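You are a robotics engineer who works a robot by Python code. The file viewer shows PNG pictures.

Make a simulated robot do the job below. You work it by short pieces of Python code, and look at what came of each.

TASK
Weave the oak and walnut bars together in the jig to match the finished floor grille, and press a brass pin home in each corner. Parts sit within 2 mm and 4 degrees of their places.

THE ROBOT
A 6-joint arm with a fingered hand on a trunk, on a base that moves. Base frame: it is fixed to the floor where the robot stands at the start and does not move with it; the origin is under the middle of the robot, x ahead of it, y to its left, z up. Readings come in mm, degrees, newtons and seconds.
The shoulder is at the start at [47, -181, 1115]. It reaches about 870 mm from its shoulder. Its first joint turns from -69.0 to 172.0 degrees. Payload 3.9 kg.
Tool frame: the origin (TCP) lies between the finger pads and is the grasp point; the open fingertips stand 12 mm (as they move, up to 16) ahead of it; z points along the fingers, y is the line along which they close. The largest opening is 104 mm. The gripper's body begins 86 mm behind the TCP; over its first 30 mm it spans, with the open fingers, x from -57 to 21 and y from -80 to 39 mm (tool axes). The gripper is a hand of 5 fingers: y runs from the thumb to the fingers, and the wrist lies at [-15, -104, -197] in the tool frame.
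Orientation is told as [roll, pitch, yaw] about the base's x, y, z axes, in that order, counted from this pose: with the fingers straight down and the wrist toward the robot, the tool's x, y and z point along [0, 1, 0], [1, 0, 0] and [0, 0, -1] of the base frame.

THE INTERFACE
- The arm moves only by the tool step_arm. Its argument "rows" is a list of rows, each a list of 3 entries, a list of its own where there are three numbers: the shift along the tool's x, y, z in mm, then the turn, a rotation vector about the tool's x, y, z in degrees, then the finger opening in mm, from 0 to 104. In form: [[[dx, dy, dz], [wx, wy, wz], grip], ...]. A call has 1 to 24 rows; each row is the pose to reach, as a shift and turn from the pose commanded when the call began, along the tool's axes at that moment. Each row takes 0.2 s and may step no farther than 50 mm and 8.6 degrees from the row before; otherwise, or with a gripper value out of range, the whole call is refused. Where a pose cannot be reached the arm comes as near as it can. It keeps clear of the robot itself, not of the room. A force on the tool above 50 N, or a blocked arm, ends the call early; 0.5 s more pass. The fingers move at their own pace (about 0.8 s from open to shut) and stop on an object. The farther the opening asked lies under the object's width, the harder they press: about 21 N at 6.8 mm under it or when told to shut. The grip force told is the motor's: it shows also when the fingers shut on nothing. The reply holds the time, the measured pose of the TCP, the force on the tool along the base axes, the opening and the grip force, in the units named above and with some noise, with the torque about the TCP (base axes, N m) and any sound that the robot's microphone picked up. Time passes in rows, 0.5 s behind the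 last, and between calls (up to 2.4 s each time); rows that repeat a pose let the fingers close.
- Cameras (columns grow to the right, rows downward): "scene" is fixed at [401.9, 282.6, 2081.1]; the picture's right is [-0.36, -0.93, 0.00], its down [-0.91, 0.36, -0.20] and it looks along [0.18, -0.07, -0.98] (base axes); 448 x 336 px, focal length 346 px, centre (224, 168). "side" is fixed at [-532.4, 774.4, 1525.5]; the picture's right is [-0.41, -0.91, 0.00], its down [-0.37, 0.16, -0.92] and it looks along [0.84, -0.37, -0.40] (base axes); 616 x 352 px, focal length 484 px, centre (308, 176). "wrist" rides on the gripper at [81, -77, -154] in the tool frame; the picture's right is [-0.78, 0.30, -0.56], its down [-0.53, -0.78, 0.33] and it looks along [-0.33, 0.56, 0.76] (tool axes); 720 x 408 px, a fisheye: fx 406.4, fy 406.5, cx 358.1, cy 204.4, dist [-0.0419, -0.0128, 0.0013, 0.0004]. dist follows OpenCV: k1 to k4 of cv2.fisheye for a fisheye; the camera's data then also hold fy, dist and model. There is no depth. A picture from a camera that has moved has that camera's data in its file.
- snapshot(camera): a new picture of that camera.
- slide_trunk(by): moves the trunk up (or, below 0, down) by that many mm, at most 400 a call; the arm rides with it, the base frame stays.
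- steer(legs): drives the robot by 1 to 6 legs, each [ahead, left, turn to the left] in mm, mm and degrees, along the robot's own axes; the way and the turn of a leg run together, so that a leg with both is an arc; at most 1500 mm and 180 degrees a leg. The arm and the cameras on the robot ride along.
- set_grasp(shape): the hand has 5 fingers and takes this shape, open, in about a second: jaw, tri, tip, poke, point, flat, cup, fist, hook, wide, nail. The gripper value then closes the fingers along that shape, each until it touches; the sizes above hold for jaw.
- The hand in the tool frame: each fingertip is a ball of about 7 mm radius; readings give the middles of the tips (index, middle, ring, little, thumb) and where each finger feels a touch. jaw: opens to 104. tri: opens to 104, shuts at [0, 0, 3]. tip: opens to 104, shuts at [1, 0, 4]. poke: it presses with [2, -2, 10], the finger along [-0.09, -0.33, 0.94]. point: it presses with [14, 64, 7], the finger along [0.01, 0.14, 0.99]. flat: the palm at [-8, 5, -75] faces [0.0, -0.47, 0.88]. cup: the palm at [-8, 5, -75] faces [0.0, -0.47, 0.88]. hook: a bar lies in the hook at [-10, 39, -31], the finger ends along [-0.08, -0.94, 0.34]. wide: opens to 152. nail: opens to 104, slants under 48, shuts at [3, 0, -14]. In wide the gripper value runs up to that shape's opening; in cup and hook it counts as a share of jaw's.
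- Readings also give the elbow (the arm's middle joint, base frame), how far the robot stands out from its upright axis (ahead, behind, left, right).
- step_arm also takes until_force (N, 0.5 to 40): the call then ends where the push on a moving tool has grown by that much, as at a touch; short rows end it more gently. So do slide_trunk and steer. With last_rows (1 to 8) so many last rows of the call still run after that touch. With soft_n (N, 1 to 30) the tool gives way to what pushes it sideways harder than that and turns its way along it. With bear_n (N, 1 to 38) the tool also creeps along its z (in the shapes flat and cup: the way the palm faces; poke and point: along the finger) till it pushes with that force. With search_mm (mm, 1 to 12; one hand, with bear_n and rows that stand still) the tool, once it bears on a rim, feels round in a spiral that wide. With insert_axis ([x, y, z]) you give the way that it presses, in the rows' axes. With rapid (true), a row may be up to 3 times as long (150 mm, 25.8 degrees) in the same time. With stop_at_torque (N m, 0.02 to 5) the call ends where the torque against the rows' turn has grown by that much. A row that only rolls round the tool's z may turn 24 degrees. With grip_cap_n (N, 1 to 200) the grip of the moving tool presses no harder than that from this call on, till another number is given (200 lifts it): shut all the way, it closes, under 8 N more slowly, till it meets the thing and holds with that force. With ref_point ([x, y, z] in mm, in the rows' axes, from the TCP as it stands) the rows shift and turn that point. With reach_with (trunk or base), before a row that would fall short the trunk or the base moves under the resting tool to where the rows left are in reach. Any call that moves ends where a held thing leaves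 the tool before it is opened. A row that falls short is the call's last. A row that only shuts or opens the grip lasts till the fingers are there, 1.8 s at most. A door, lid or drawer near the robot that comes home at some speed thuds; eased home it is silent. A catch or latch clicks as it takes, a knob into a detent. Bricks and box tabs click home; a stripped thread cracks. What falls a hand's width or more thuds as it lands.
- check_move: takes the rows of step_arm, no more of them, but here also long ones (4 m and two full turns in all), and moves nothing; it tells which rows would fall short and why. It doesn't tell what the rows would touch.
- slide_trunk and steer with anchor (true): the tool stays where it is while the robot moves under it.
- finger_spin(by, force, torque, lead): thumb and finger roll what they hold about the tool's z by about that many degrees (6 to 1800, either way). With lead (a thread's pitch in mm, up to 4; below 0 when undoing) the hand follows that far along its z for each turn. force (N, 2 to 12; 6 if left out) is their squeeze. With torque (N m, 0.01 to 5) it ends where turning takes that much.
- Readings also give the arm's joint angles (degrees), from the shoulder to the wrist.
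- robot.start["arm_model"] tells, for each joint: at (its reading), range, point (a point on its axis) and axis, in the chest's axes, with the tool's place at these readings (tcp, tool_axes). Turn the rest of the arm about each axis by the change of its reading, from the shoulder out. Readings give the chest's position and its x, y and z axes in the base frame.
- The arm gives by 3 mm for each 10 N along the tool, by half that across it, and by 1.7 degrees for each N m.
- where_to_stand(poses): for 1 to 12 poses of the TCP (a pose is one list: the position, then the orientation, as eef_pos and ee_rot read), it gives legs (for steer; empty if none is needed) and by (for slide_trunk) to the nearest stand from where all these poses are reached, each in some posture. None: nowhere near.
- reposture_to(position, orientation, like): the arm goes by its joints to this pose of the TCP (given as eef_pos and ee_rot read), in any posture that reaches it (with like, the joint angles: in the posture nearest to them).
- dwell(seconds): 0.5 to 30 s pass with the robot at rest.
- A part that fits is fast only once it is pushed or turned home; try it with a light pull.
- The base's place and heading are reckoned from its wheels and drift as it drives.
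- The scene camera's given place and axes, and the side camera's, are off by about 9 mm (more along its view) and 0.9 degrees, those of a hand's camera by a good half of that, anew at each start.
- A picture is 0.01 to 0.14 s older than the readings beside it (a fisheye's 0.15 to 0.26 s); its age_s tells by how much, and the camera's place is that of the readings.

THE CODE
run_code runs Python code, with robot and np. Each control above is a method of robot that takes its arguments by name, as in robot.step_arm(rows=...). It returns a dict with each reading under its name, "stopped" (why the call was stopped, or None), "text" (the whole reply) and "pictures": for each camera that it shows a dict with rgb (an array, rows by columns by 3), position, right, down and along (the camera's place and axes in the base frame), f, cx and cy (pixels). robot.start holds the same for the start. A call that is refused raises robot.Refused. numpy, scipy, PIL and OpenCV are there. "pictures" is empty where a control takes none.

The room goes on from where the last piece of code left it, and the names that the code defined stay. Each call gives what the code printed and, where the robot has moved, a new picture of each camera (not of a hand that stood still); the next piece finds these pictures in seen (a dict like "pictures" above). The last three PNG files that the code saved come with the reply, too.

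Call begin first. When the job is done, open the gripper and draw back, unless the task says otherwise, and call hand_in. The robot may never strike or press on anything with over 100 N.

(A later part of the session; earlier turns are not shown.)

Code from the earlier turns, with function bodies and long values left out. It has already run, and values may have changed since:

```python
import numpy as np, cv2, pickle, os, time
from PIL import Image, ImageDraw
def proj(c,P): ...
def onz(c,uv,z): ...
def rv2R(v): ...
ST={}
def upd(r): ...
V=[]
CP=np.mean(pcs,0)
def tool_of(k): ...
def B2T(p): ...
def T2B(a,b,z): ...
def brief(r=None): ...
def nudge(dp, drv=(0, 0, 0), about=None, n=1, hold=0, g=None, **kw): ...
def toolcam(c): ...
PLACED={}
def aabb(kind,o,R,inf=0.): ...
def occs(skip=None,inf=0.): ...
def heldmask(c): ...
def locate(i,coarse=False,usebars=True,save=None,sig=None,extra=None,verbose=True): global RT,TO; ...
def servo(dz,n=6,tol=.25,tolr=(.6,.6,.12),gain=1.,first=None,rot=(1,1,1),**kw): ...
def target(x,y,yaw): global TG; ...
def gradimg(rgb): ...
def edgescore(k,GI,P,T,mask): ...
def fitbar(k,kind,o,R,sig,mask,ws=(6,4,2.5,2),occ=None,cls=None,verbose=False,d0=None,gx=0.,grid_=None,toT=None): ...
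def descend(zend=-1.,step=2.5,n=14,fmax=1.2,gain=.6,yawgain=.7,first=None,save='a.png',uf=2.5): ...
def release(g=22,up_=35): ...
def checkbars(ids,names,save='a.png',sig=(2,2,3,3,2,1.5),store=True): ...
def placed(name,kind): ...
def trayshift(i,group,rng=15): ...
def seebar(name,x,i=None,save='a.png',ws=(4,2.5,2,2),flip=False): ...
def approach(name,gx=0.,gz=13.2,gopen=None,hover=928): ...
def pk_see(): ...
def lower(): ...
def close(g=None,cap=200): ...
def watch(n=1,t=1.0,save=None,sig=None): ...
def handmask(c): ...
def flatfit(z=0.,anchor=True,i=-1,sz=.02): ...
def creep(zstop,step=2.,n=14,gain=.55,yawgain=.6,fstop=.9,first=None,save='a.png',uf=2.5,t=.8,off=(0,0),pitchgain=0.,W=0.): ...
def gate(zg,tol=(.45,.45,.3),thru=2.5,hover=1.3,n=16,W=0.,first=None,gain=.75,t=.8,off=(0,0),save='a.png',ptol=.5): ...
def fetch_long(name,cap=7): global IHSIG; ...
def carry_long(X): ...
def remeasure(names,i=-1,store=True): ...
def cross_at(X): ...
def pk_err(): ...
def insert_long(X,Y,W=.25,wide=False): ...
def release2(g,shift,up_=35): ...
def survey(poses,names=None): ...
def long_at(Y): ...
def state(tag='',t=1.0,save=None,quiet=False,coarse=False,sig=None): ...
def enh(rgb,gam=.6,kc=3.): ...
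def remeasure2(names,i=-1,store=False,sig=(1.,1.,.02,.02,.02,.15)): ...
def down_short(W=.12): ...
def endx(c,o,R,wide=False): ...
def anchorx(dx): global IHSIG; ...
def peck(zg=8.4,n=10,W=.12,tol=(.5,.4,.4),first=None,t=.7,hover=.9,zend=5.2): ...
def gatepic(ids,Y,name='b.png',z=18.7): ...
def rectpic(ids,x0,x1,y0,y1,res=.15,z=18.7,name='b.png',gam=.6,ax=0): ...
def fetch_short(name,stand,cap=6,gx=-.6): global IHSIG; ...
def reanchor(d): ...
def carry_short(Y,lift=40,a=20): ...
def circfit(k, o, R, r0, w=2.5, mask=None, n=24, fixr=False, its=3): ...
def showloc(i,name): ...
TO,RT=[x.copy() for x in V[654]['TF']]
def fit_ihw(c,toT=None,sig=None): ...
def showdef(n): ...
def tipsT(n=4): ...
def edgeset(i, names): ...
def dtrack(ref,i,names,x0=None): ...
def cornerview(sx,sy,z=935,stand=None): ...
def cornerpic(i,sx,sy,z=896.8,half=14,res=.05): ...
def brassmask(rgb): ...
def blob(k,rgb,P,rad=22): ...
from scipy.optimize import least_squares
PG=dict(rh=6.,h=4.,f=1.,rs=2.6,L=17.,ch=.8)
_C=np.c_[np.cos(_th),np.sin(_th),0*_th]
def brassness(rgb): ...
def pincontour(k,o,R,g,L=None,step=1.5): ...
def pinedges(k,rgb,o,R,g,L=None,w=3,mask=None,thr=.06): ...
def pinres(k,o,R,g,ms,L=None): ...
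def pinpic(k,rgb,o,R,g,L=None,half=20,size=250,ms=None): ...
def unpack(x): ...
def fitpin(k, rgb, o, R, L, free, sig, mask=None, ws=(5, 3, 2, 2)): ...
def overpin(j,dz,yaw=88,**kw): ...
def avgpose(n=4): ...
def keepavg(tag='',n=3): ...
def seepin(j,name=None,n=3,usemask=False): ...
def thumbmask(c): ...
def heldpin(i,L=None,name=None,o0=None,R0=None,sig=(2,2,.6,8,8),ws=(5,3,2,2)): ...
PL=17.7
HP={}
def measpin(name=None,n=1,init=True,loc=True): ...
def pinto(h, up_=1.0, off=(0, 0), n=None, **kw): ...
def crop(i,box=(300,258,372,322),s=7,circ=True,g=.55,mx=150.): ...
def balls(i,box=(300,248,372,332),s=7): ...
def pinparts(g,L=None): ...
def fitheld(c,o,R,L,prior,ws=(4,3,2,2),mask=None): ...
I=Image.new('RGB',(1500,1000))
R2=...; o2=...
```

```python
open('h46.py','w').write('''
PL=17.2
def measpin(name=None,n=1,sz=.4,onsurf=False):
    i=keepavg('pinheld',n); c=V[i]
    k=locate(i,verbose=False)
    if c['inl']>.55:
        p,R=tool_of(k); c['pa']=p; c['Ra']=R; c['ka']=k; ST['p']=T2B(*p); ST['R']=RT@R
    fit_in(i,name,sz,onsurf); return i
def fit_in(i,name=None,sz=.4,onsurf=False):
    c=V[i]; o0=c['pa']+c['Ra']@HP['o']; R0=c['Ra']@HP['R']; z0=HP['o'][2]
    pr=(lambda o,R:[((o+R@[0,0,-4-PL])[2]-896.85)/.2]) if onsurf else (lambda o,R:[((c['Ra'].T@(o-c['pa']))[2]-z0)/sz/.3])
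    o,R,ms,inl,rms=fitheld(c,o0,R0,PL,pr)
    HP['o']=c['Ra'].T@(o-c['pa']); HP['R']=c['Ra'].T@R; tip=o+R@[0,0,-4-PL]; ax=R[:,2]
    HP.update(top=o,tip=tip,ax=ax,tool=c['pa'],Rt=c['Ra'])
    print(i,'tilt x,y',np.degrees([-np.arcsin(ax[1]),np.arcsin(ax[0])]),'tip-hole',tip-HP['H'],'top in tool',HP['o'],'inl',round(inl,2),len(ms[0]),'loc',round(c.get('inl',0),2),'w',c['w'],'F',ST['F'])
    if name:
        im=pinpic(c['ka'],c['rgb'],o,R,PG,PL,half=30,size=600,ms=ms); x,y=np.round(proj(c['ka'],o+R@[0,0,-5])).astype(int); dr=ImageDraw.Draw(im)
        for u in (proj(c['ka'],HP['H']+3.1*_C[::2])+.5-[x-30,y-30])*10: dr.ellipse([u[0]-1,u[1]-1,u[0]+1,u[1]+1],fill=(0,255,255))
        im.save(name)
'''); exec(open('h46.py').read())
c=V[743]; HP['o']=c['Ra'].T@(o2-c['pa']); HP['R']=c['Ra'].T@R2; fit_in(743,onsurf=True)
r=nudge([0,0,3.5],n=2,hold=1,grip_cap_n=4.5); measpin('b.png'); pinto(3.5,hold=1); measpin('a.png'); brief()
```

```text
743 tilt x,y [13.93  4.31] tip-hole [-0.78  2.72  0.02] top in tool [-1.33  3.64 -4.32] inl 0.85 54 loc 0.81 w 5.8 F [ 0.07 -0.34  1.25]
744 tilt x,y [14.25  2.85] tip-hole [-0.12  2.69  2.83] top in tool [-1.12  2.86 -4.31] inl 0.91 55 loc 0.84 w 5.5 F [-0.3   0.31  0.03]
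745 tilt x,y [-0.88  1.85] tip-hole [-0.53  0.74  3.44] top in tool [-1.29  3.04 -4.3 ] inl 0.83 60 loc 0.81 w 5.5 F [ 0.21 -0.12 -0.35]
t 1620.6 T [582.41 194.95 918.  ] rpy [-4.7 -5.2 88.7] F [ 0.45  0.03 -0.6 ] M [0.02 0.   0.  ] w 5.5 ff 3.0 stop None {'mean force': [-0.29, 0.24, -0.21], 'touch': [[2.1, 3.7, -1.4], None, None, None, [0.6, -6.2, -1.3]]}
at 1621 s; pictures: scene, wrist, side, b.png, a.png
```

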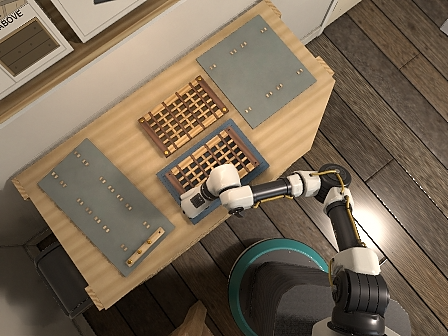

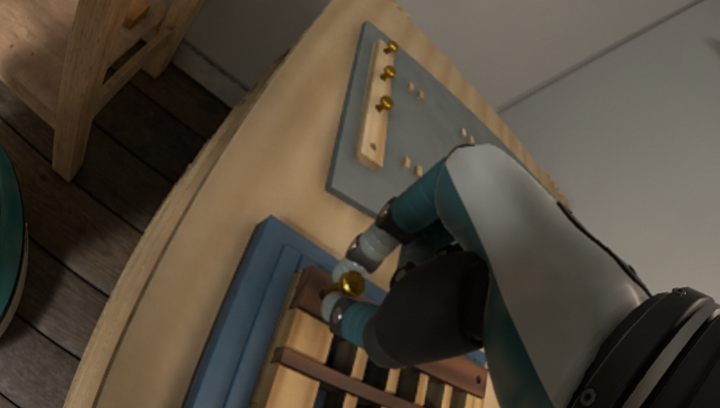

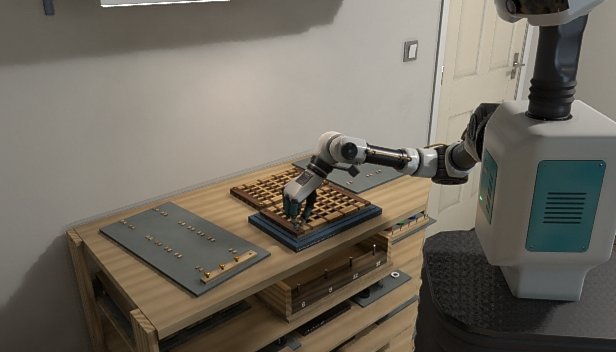

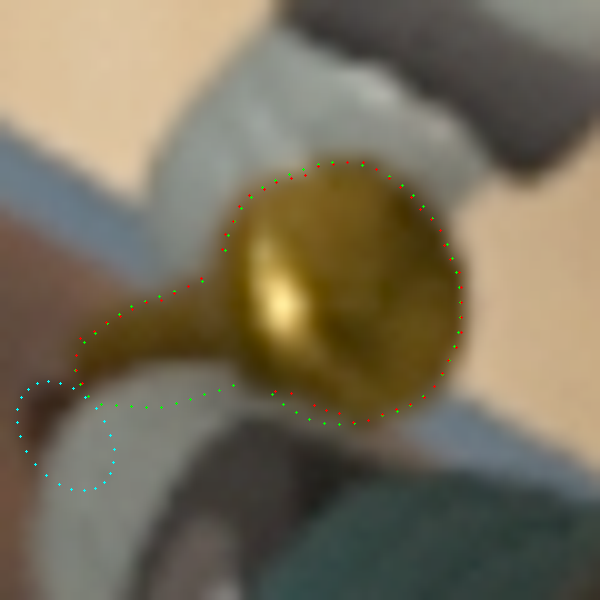

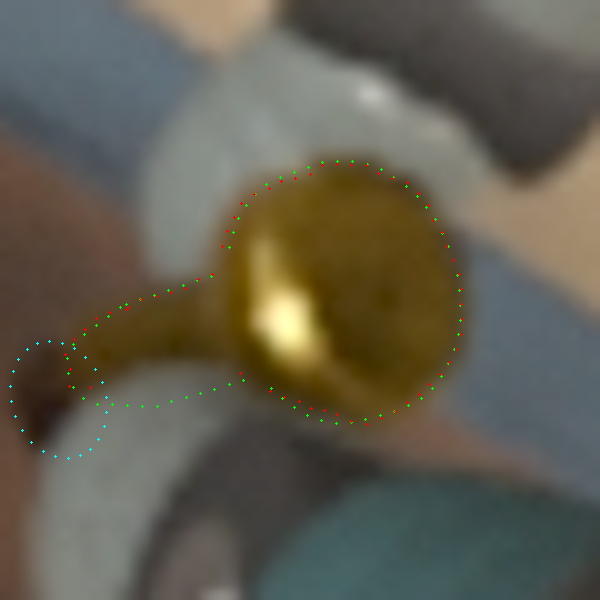

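```python
pinto(1.2,up_=0,hold=1); measpin('b.png')
for it in range(2):
    d=HP['H']-HP['tip']
    if np.hypot(d[0],d[1])>.6: nudge([d[0],d[1],0],hold=1); measpin('b.png')
d=HP['H']-HP['tip']
if np.hypot(d[0],d[1])<.9:
    r=nudge([0,0,d[2]-4],n=10,until_force=1.5); brief(r); measpin('a.png'); brief()
```

```text
746 tilt x,y [-5.28  6.41] tip-hole [-1.2  -0.75  1.06] top in tool [-1.66  3.37 -4.29] inl 0.85 61 loc 0.86 w 5.5 F [ 0.24 -0.53  0.01]
747 tilt x,y [-4.83  7.48] tip-hole [-0.74 -1.48  0.9 ] top in tool [-1.76  3.27 -4.29] inl 0.77 62 loc 0.86 w 5.5 F [-0.17 -0.08 -0.34]
748 tilt x,y [-1.25  1.62] tip-hole [1.9  2.54 1.47] top in tool [-1.27  2.99 -4.28] inl 0.78 59 loc 0.84 w 5.5 F [ 0.26 -0.02 -0.47]
at 1626 s; pictures: scene, wrist, side, b.png
```

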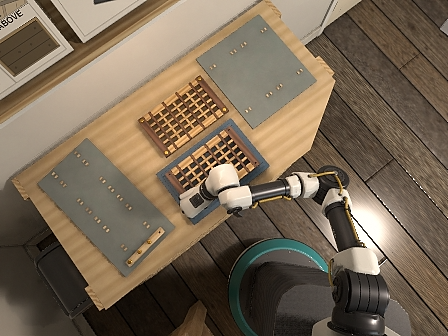

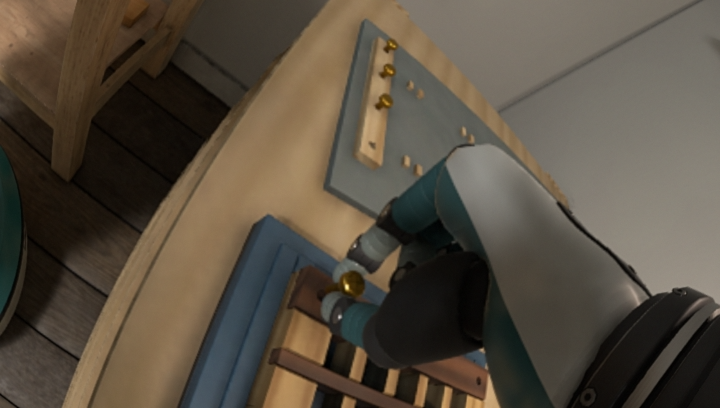

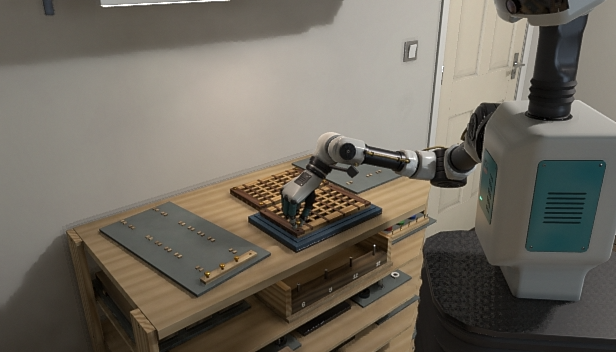

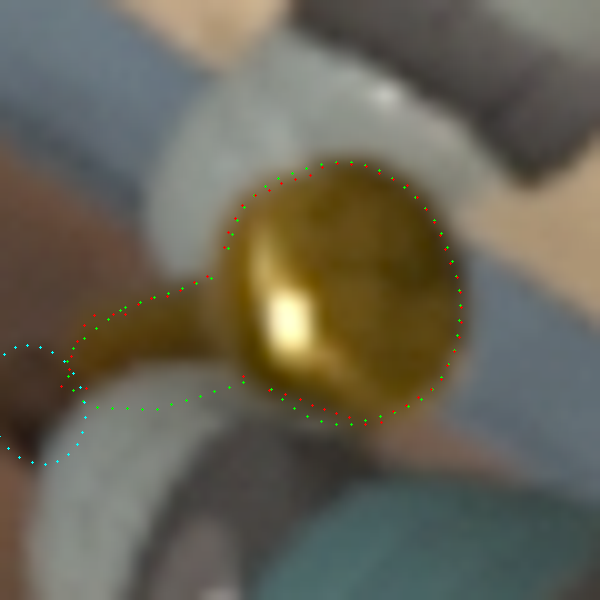

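```python
open('h47.py','w').write('''
def wherepin(name=None,n=1):
    i=keepavg('pinheld',n); c=V[i]; k=locate(i,verbose=False)
    if c['inl']>.55:
        p,R=tool_of(k); c['pa']=p; c['Ra']=R; c['ka']=k; ST['p']=T2B(*p); ST['R']=RT@R
    o=c['pa']+c['Ra']@HP['o']; R=c['Ra']@HP['R']; tip=o+R@[0,0,-4-PL]; ax=R[:,2]; HP.update(top=o,tip=tip,ax=ax,tool=c['pa'],Rt=c['Ra'])
    ms=pinedges(c['ka'],c['rgb'],o,R,PG,PL,w=3,mask=thumbmask(c)); r=pinres(c['ka'],o,R,PG,ms,PL); q=ms[2]==0
    sh=np.linalg.lstsq(ms[1][q],-r[q],rcond=None)[0] if q.sum()>5 else np.array([9,9.])
    print(i,'tip-hole',tip-HP['H'],'head moved px',sh,'loc',round(c['inl'],2),'w',c['w'],'F',ST['F'])
    if name:
        im=pinpic(c['ka'],c['rgb'],o,R,PG,PL,half=30,size=600); x,y=np.round(proj(c['ka'],o+R@[0,0,-5])).astype(int); dr=ImageDraw.Draw(im)
        for u in (proj(c['ka'],HP['H']+3.1*_C[::2])+.5-[x-30,y-30])*10: dr.ellipse([u[0]-1,u[1]-1,u[0]+1,u[1]+1],fill=(0,255,255))
        im.save(name)
    return sh
def centre(tol=.5,off=(0,0),its=4,name='b.png',gain=.85):
    for it in range(its):
        d=HP['H']-HP['tip']; d[:2]+=off
        if np.hypot(d[0],d[1])<tol: return True
        nudge([gain*d[0],gain*d[1],0],hold=1); wherepin(name)
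    d=HP['H']-HP['tip']; d[:2]+=off; return np.hypot(d[0],d[1])<tol+.2
'''); exec(open('h47.py').read())
if centre():
    r=nudge([0,0,HP['H'][2]-HP['tip'][2]-4],n=10,until_force=1.5); brief(r); wherepin('a.png'); brief()
```

```text
749 tip-hole [-0.12 -0.13  1.63] head moved px [ 0.09 -0.09] loc 0.85 w 5.5 F [ 0.16  0.1  -0.11]
t 1629.8 T [582.68 197.49 909.6 ] rpy [-4.7  -5.2  88.72] F [ 0.49 -0.64  1.  ] M [-0.04 -0.02 -0.02] w 5.5 ff 3.1 stop None {'touch': [[0.8, 3.5, -1.9], None, None, None, [0.8, -6.4, 0.2]]}
750 tip-hole [-0.27  0.36 -4.27] head moved px [ 0.42 -0.26] loc 0.86 w 5.5 F [0.2  0.3  0.71]
t 1630.8 T [583.76 197.1  909.6 ] rpy [-4.7 -5.2 88.7] F [-0.28  0.12  0.8 ] M [-0.02 -0.    0.02] w 5.5 ff 3.1 stop None {'mean force': [-0.37, 0.27, 0.28], 'touch': [[2.2, 3.5, -1.3], None, None, None, [1.3, -6.1, -0.8]]}
at 1631 s; pictures: scene, wrist, side, b.png, a.png
```

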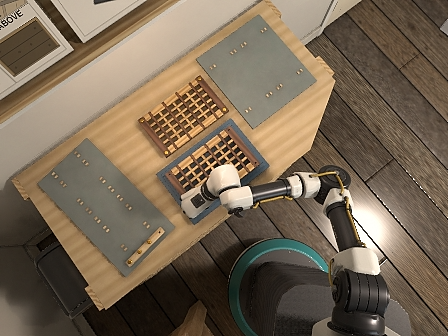

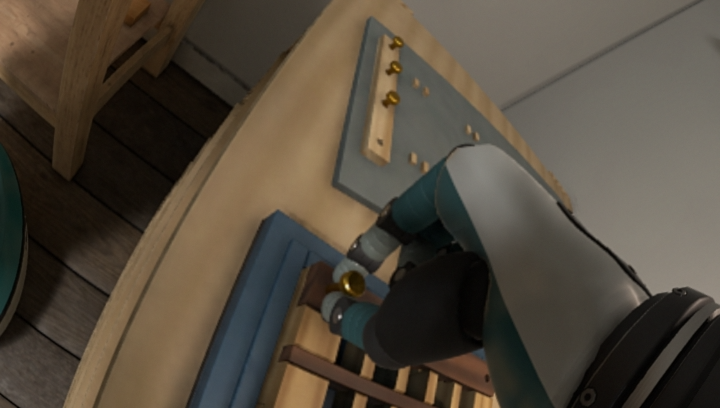

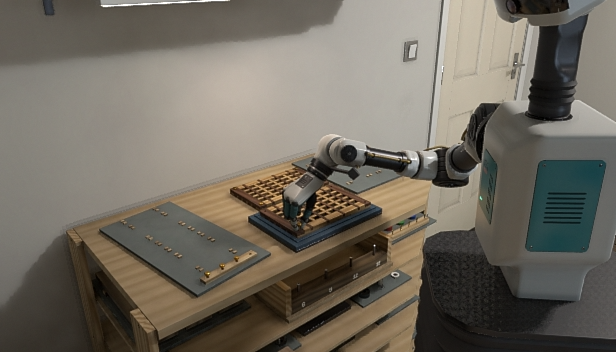

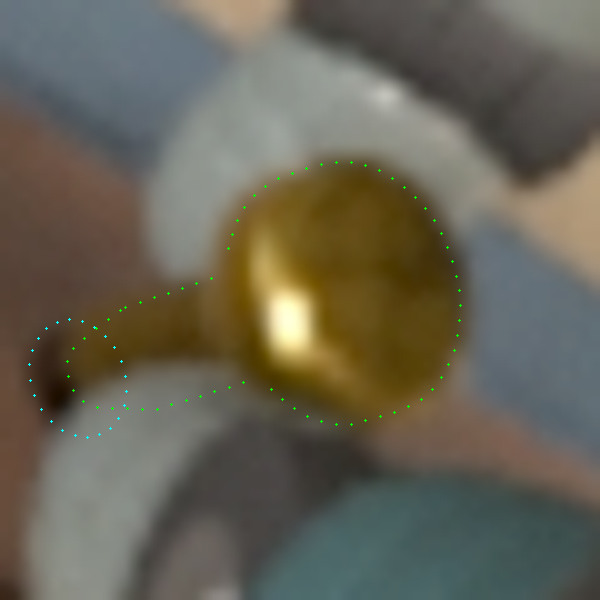

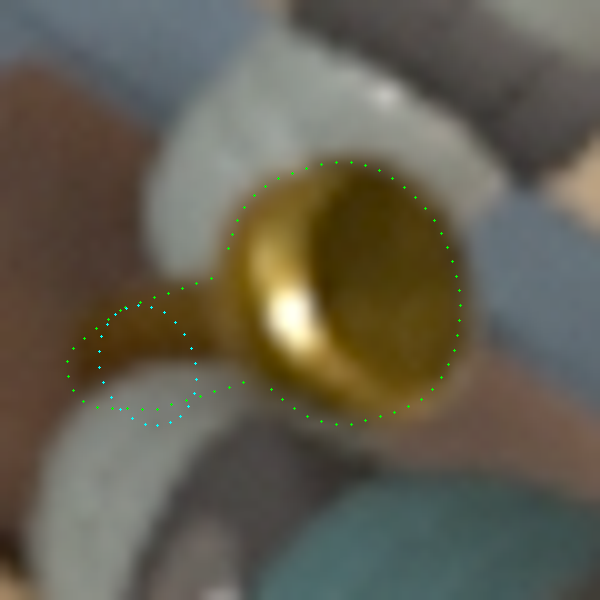

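```python
def crop2(i,box=(308,272,348,304),s=12,circ=True,mx=90.,ch=None):
    c=V[i]; a=c['rgb'] if ch is None else np.repeat(np.clip((brassness(c['rgb'])-.2)*300,0,255)[...,None],3,2).astype('u1')
    if ch is None: a=(np.clip(a/mx,0,1)**.9*255).astype('u1')
    im=Image.fromarray(a).crop(box).resize(((box[2]-box[0])*s,(box[3]-box[1])*s),Image.BICUBIC); dr=ImageDraw.Draw(im)
    if circ and 'kT' in c:
        for u in (proj(c['kT'],HP['H']+3.1*_C[::2])+.5-box[:2])*s: dr.ellipse([u[0]-1,u[1]-1,u[0]+1,u[1]+1],fill=(0,255,255))
    dr.text((5,5),str(i),fill=(255,0,0)); return im
I=Image.new('RGB',(480*3,384*3))
for j,i in enumerate([748,749,750]): I.paste(crop2(i),(480*j,0)); I.paste(crop2(i,ch=1),(480*j,384))
for j,i in enumerate([743,744,745]): I.paste(crop2(i),(480*j,768))
I.save('a.png')
for i in range(743,751): print(i,V[i]['pa'],[np.round(V[i]['pa']+V[i]['Ra']@np.array(V[i]['tips'][j]),1) for j in (0,4)])
```

```text
743 [583.07 191.4  912.03] [array([581.9, 200.7, 911. ]), array([581.1, 182. , 907.2])]
744 [583.42 191.98 915.12] [array([583. , 199.6, 913.3]), array([583.9, 183.9, 908.2])]
745 [582.72 194.21 916.77] [array([582.4, 201.2, 913.1]), array([583.5, 184.7, 912. ])]
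746 [583.37 194.03 914.12] [array([582.7, 200.7, 910.4]), array([582.3, 183.1, 910. ])]
747 [584.11 193.23 913.94] [array([583.4, 199.9, 910.2]), array([583. , 182.3, 909.9])]
748 [585.08 196.2  914.84] [array([584.4, 202.9, 911.1]), array([584. , 185.2, 910.8])]
749 [583.04 193.51 915.  ] [array([582.3, 200.2, 911.3]), array([582. , 182.6, 910.9])]
750 [582.89 194.   909.1 ] [array([582.2, 200.7, 905.4]), array([583.3, 184. , 905.7])]
at 1631 s; pictures: a.png
```

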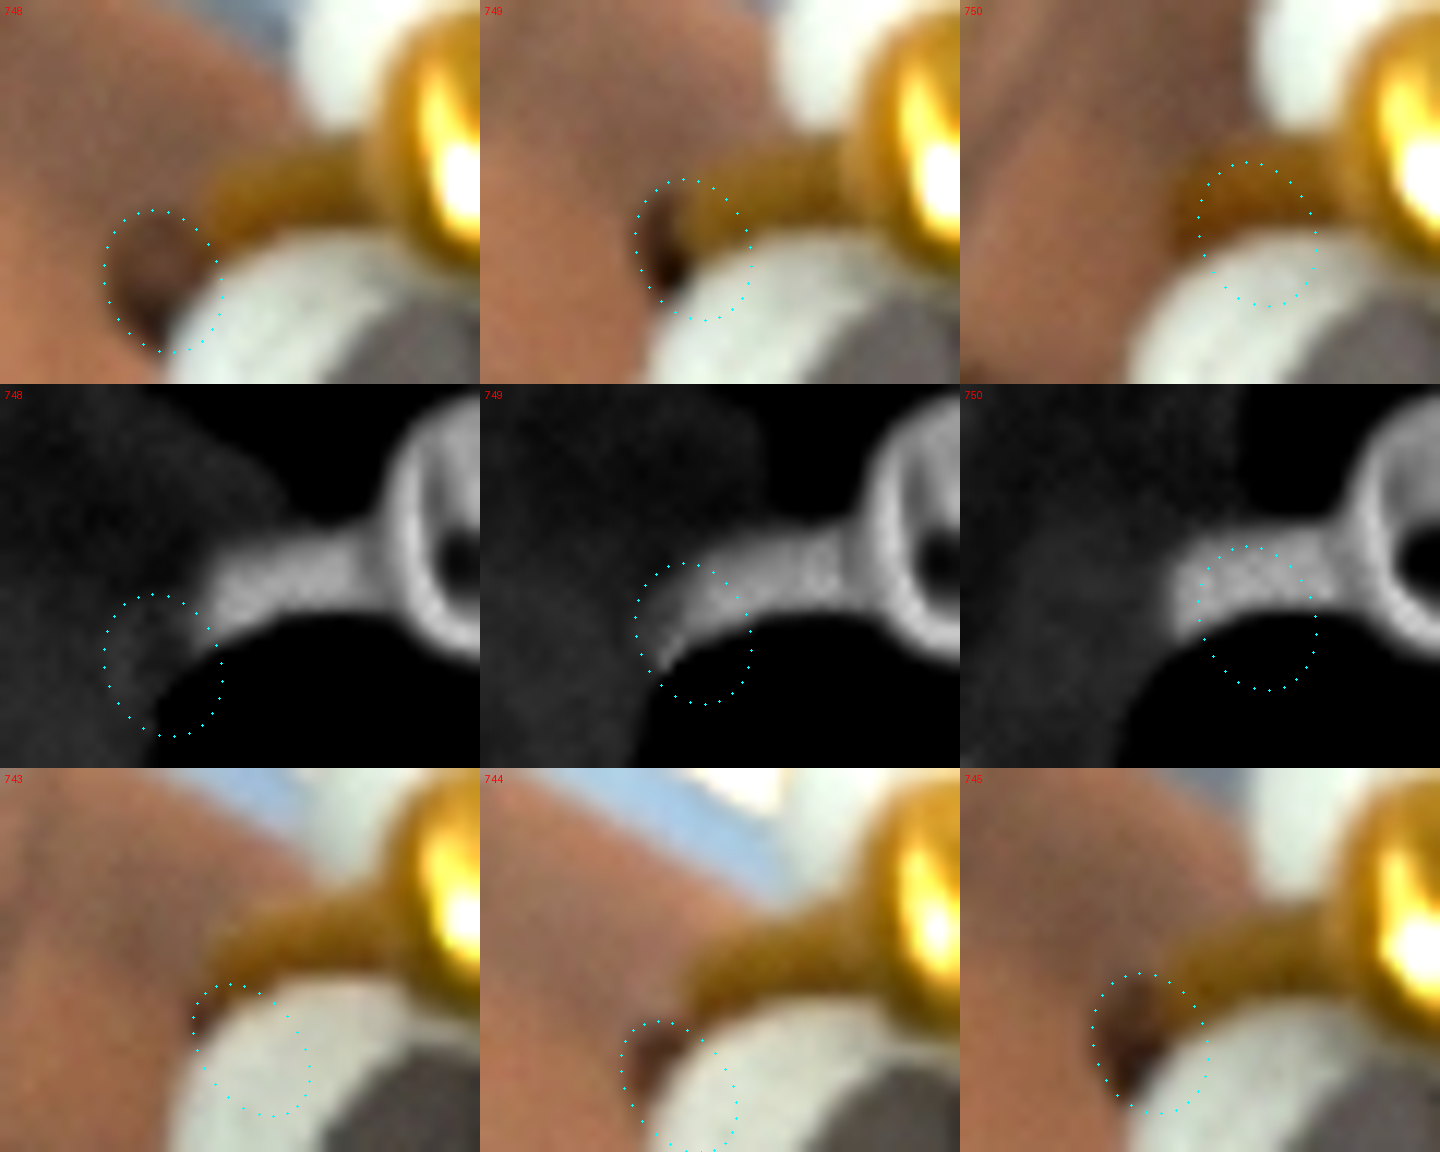

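```python
def rectc(i,X0,X1,Y0,Y1,res=.1,z=896.8,mx=130.):
    c=V[i]; k=c['kT']; xs=np.arange(X1,X0,-res); ys=np.arange(Y1,Y0,-res); XX,YY=np.meshgrid(xs,ys,indexing='ij')
    uv=proj(k,np.stack([656+XX,67+YY,0*XX+z],-1)).astype('f4'); im=cv2.remap(c['rgb'],uv[...,0],uv[...,1],cv2.INTER_CUBIC)
    I=Image.fromarray((np.clip(im/mx,0,1)**.7*255).astype('u1')); dr=ImageDraw.Draw(I)
    f=lambda X,Y:((Y1-Y)/res,(X1-X)/res)
    for n in ('W128','W-128'):
        kd,o,R=PLACED[n]; q=[(o+R@[a,b,0])[:2]-[656,67] for a,b in [(85,12),(85,-12),(-85,-12),(-85,12),(85,12)]]; dr.line([f(*p) for p in q],fill=(0,255,0))
    for u in HP['H']+3.1*_C[::2]: x,y=f(u[0]-656,u[1]-67); dr.ellipse([x-1,y-1,x+1,y+1],fill=(0,255,255))
    dr.text((5,5),str(i),fill=(255,0,0)); return I
I=Image.new('RGB',(1500,1000))
for j,i in enumerate([737,745,748,749,750,743]): I.paste(rectc(i,-95,-45,100,150),(500*(j%3),500*(j//3)))
I.save('a.png')
nm=['W128','L-73']; ref=edgeset(749,nm); print(np.bincount(ref[3]+1))
for i in (748,749,750): print(i,dtrack(ref,i,nm))
```

```text
[98 39 33]
748 (array([-0.06,  0.54, -1.  , -0.02, -0.  ,  0.04, -0.05, -0.02,  0.  , -0.05,  0.02, -0.  ]), np.float64(0.9612903225806452), array([585.01, 196.18, 914.86]))
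749 (array([-1.05,  0.73, -1.19, -0.01,  0.03, -0.06, -0.03, -0.01,  0.01,  0.02, -0.  ,  0.02]), np.float64(1.0), array([583.  , 193.52, 915.01]))
750 (array([ 0.85, -0.42, -1.64, -0.02,  0.02, -0.02, -0.28, -0.03,  0.01,  0.04, -0.04,  0.07]), np.float64(0.9337748344370861), array([582.81, 193.97, 909.13]))
at 1631 s; pictures: a.png
```

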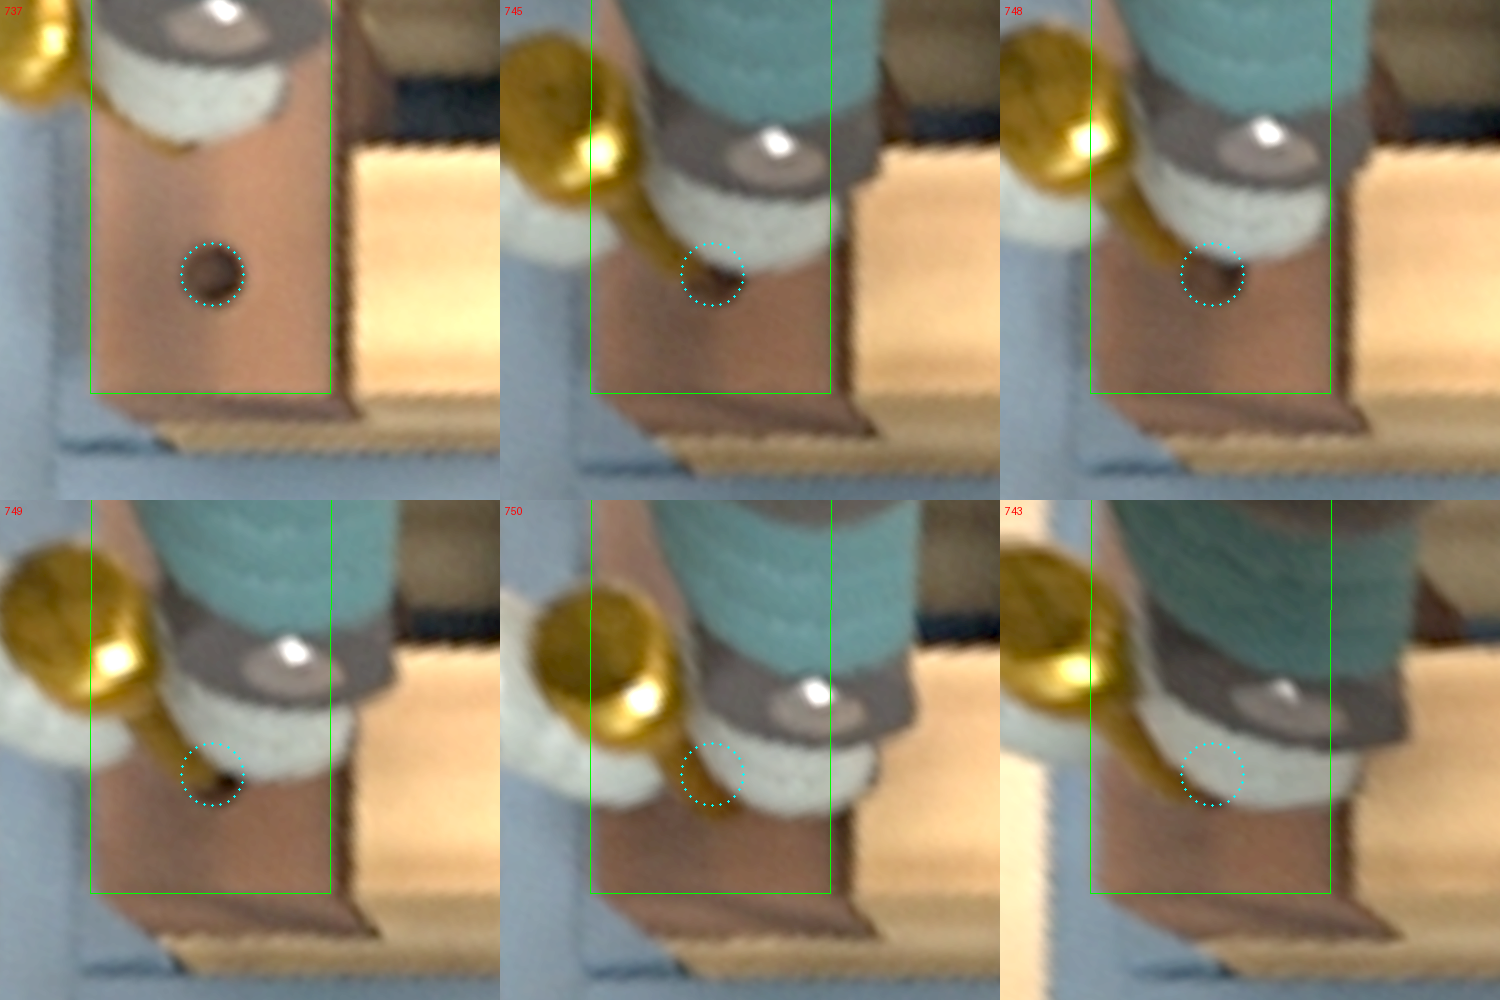

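```python
c=V[750]; top=HP['top']; v=c['ka']['position']-top; v/=np.linalg.norm(v); HP['o']=c['Ra'].T@(top+v*4.0/v[2]-c['pa']); print(HP['o'])
nudge([0,0,1.5],hold=1); wherepin(); print(centre(tol=.45))
r=nudge([0,0,-5.5],n=11,until_force=1.5); brief(r); wherepin('a.png'); brief()
I=Image.new('RGB',(1500,900)); n=len(V)
for j,i in enumerate([750,n-2,n-1]): I.paste(rectc(i,-95,-45,100,150),(500*j,0)); I.paste(crop2(i),(500*j,510))
I.save('b.png')
```

```text
[ 1.1   0.76 -8.71]
751 tip-hole [-2.68 -2.57  0.63] head moved px [ 0.18 -0.07] loc 0.83 w 5.5 F [-0.18 -0.23 -0.14]
752 tip-hole [ 0.33 -0.78  0.81] head moved px [ 0.25 -0.32] loc 0.83 w 5.5 F [-0.06  0.22  1.05]
753 tip-hole [-0.22 -0.27  1.01] head moved px [ 0.22 -0.23] loc 0.85 w 5.5 F [ 0.29  0.15 -0.16]
True
t 1637.3 T [585.73 197.47 911.5 ] rpy [-4.8  -5.2  88.79] F [0.88 0.28 0.3 ] M [-0.   -0.03 -0.01] w 5.7 ff 3.0 stop stopped in row 3: the force on the tool changed by as much as was asked; the commanded pose now lies on the row's line, as far along as the tool got {'touch': [[2.4, 3.9, -1.5], None, None, None, [1.1, -7.9, -0.2]], 'stopped in row 3': "the force on the tool changed by as much as was asked; the commanded pose now lies on the row's line, as far along as the tool got"}
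754 tip-hole [-0.68 -0.02  0.91] head moved px [ 0.36 -0.15] loc 0.81 w 5.7 F [ 0.09 -0.31  0.5 ]
t 1638.3 T [585.34 197.39 911.4 ] rpy [-4.8  -5.2  88.86] F [-0.71  0.63  0.7 ] M [ 0.01  0.02 -0.01] w 5.7 ff 3.4 stop None {'mean force': [0.23, 0.11, 0.57], 'touch': [[2.7, 3.6, -1.5], None, None, None, [1.9, -6.8, 1.1]]}
at 1638 s; pictures: scene, wrist, side, a.png, b.png
```

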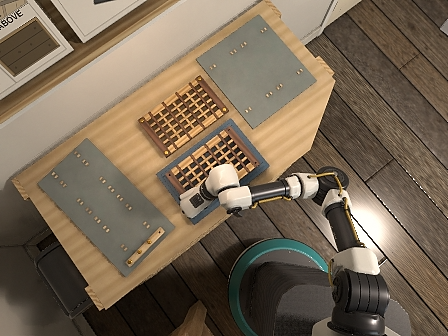

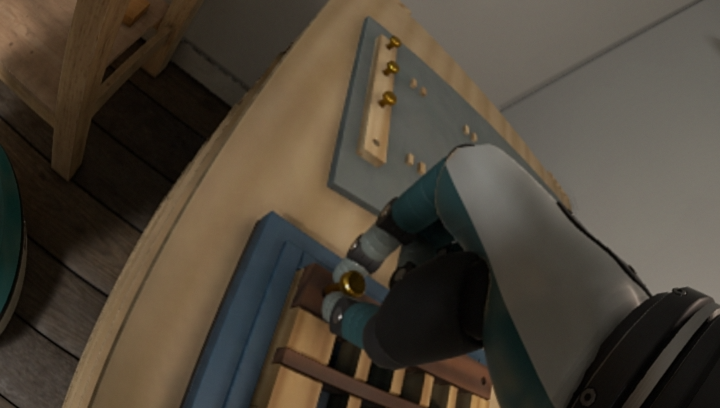

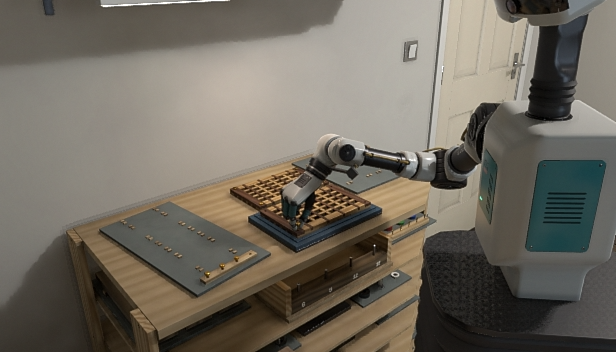

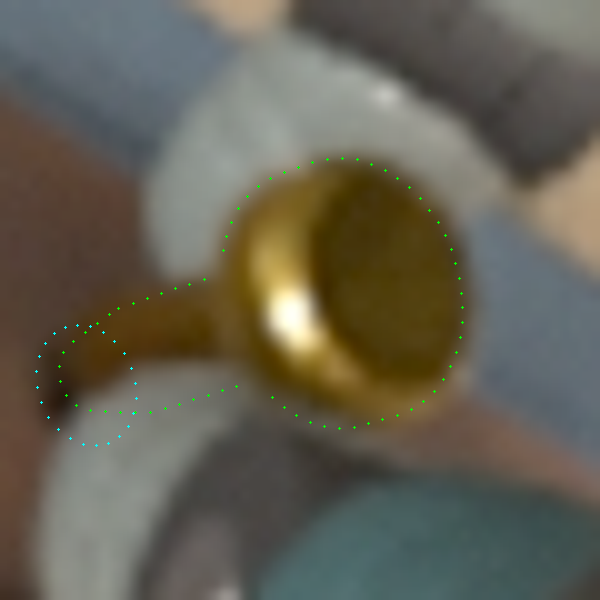

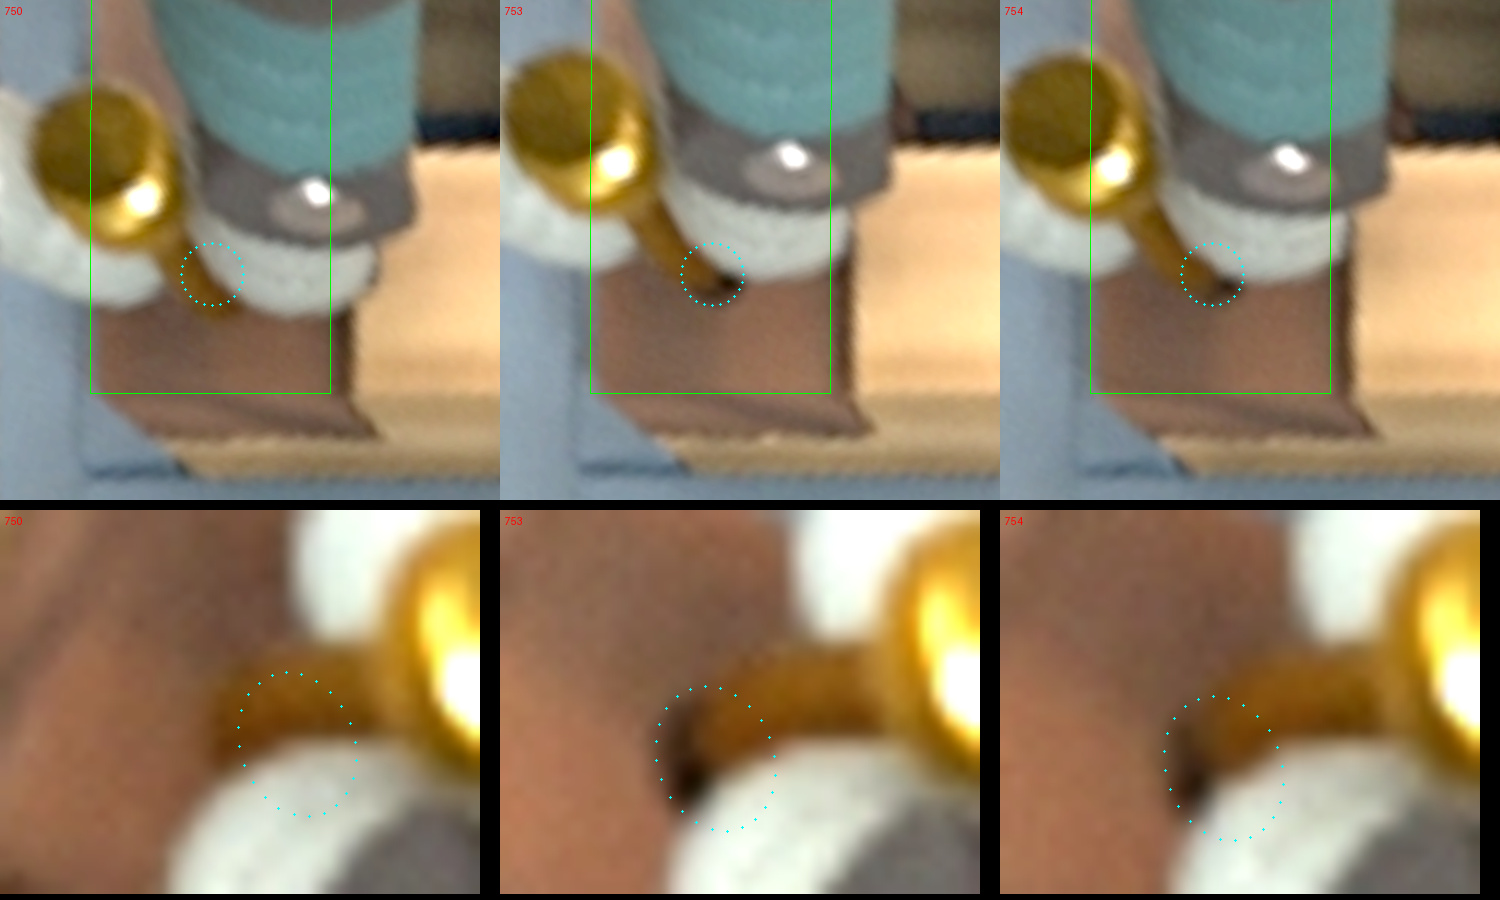

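```python
ids=[len(V)-1]
for s in range(3):
    d=HP['H']-HP['tip']; nudge([.6*d[0],.6*(d[1]-.4),-1.3],n=2,hold=1); wherepin(n=3); ids.append(len(V)-1); print('  z',V[-1]['pa'][2],ST['r'].get('touch'))
    if ST['F'][2]>.9: break
I=Image.new('RGB',(1500,900))
for j,i in enumerate(ids[-3:]): I.paste(rectc(i,-95,-45,100,150),(500*j,0)); I.paste(crop2(i),(500*j,510))
I.save('b.png')
```

```text
755 tip-hole [-0.87 -1.11  0.28] head moved px [ 0.98 -0.91] loc 0.88 w 6.1 F [-0.35 -0.61  3.07]
  z 909.6545141440272 [[1.3, 3.6, -1.9], None, None, None, [3.0, -8.5, 4.4]]
at 1641 s; pictures: scene, wrist, side, b.png
```

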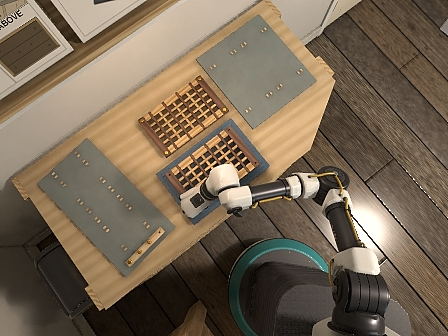

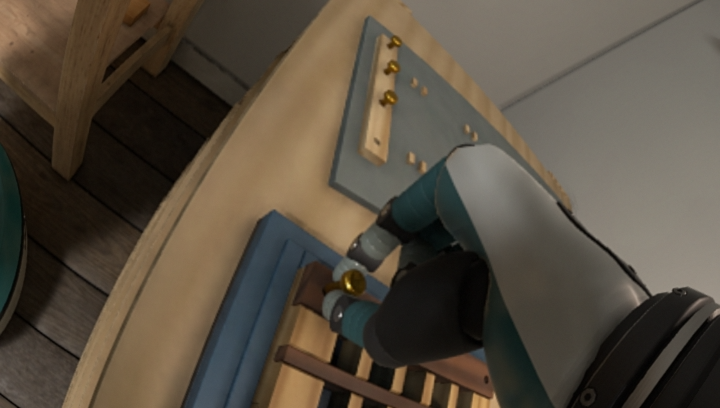

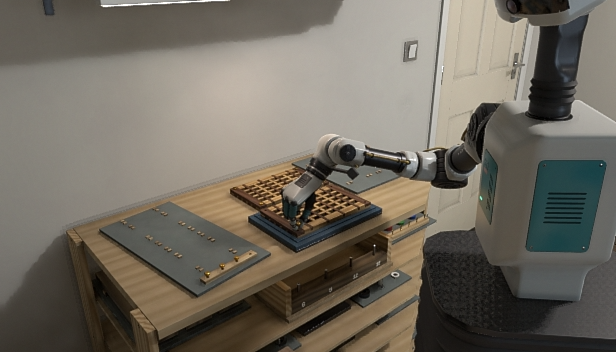

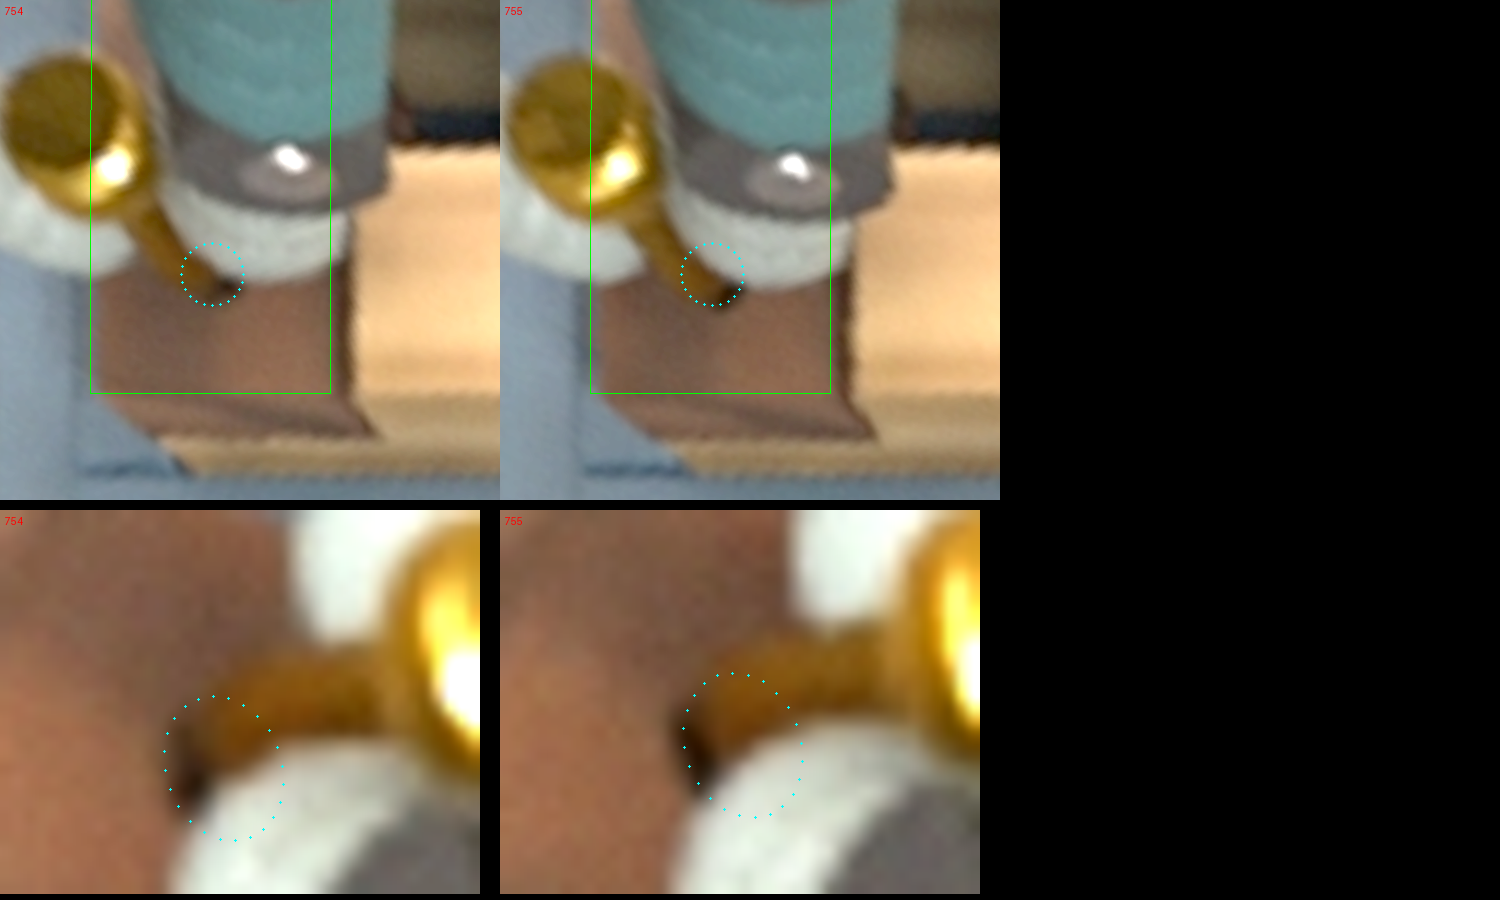

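```python
def touchavg(n=4):
    T_=[];F_=[];M_=[];Z=[]
    for _ in range(n):
        r=upd(robot.dwell(seconds=.5)); t=r.get('touch') or [None]*5; T_.append([t[j] if t[j] else [np.nan]*3 for j in (0,4)]); F_.append(RT.T@np.array(r['mean force'])); M_.append(RT.T@np.array(r['moment'])); Z.append(B2T(ST['p']))
    print('touch',np.round(np.array(T_),1).tolist()); print('mean',np.nanmean(T_,0),'F',np.mean(F_,0),'M',np.mean(M_,0)*1000,'tool',np.mean(Z,0),'tips',r['fingertips'][0],r['fingertips'][4],'w',r['grip_width'],'ff',r['finger_force'])
touchavg()
nm=['W128','L-73']
for i in range(751,756): d,inl,tp=dtrack(ref,i,nm); print(i,d[6:],round(inl,2),tp,'kin z',B2T(V[i]['tp'])[2],V[i]['tips'][0],V[i]['tips'][4])
```

```text
touch [[[2.5, 4.5, -1.2], [2.7, -7.6, 3.6]], [[1.8, 3.7, -1.4], [2.9, -8.1, 4.0]], [[2.1, 4.8, -1.0], [2.7, -7.7, 4.0]], [[2.0, 3.9, -0.7], [3.6, -8.1, 3.4]]]
mean [[ 2.1   4.22 -1.07]
 [ 2.98 -7.88  3.75]] F [-0.25 -0.67  2.7 ] M [-51.8 -13.4   2.5] tool [584.89 197.89 909.4 ] tips [1.9, 7.0, 3.2] [-0.1, -9.7, 2.1] w 6.1 ff 4.8
751 [-0.36 -0.05 -0.03  0.02 -0.03  0.06] 0.94 [583.11 193.56 910.15] kin z 911.6 [1.2, 6.3, 4.2] [-0.4, -10.3, 2.5]
752 [-0.12 -0.09  0.06  0.09 -0.03  0.03] 0.96 [586.29 195.38 910.13] kin z 911.4 [1.2, 6.3, 4.2] [0.1, -9.7, 2.4]
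753 [-0.02 -0.06 -0.02 -0.03  0.    0.01] 0.95 [585.66 195.9  910.42] kin z 911.5 [1.2, 6.3, 4.2] [-0.6, -10.3, 2.2]
754 [-0.52 -0.22 -0.04 -0.03 -0.07  0.06] 0.97 [585.15 196.09 910.31] kin z 911.4 [1.2, 6.3, 4.2] [-0.1, -9.7, 2.1]
755 [-0.62 -0.01  0.09  0.01  0.01  0.07] 0.92 [585.   195.08 909.6 ] kin z 909.4 [1.9, 7.0, 3.2] [-0.1, -9.7, 2.1]
at 1643 s; pictures: scene, wrist, side
```

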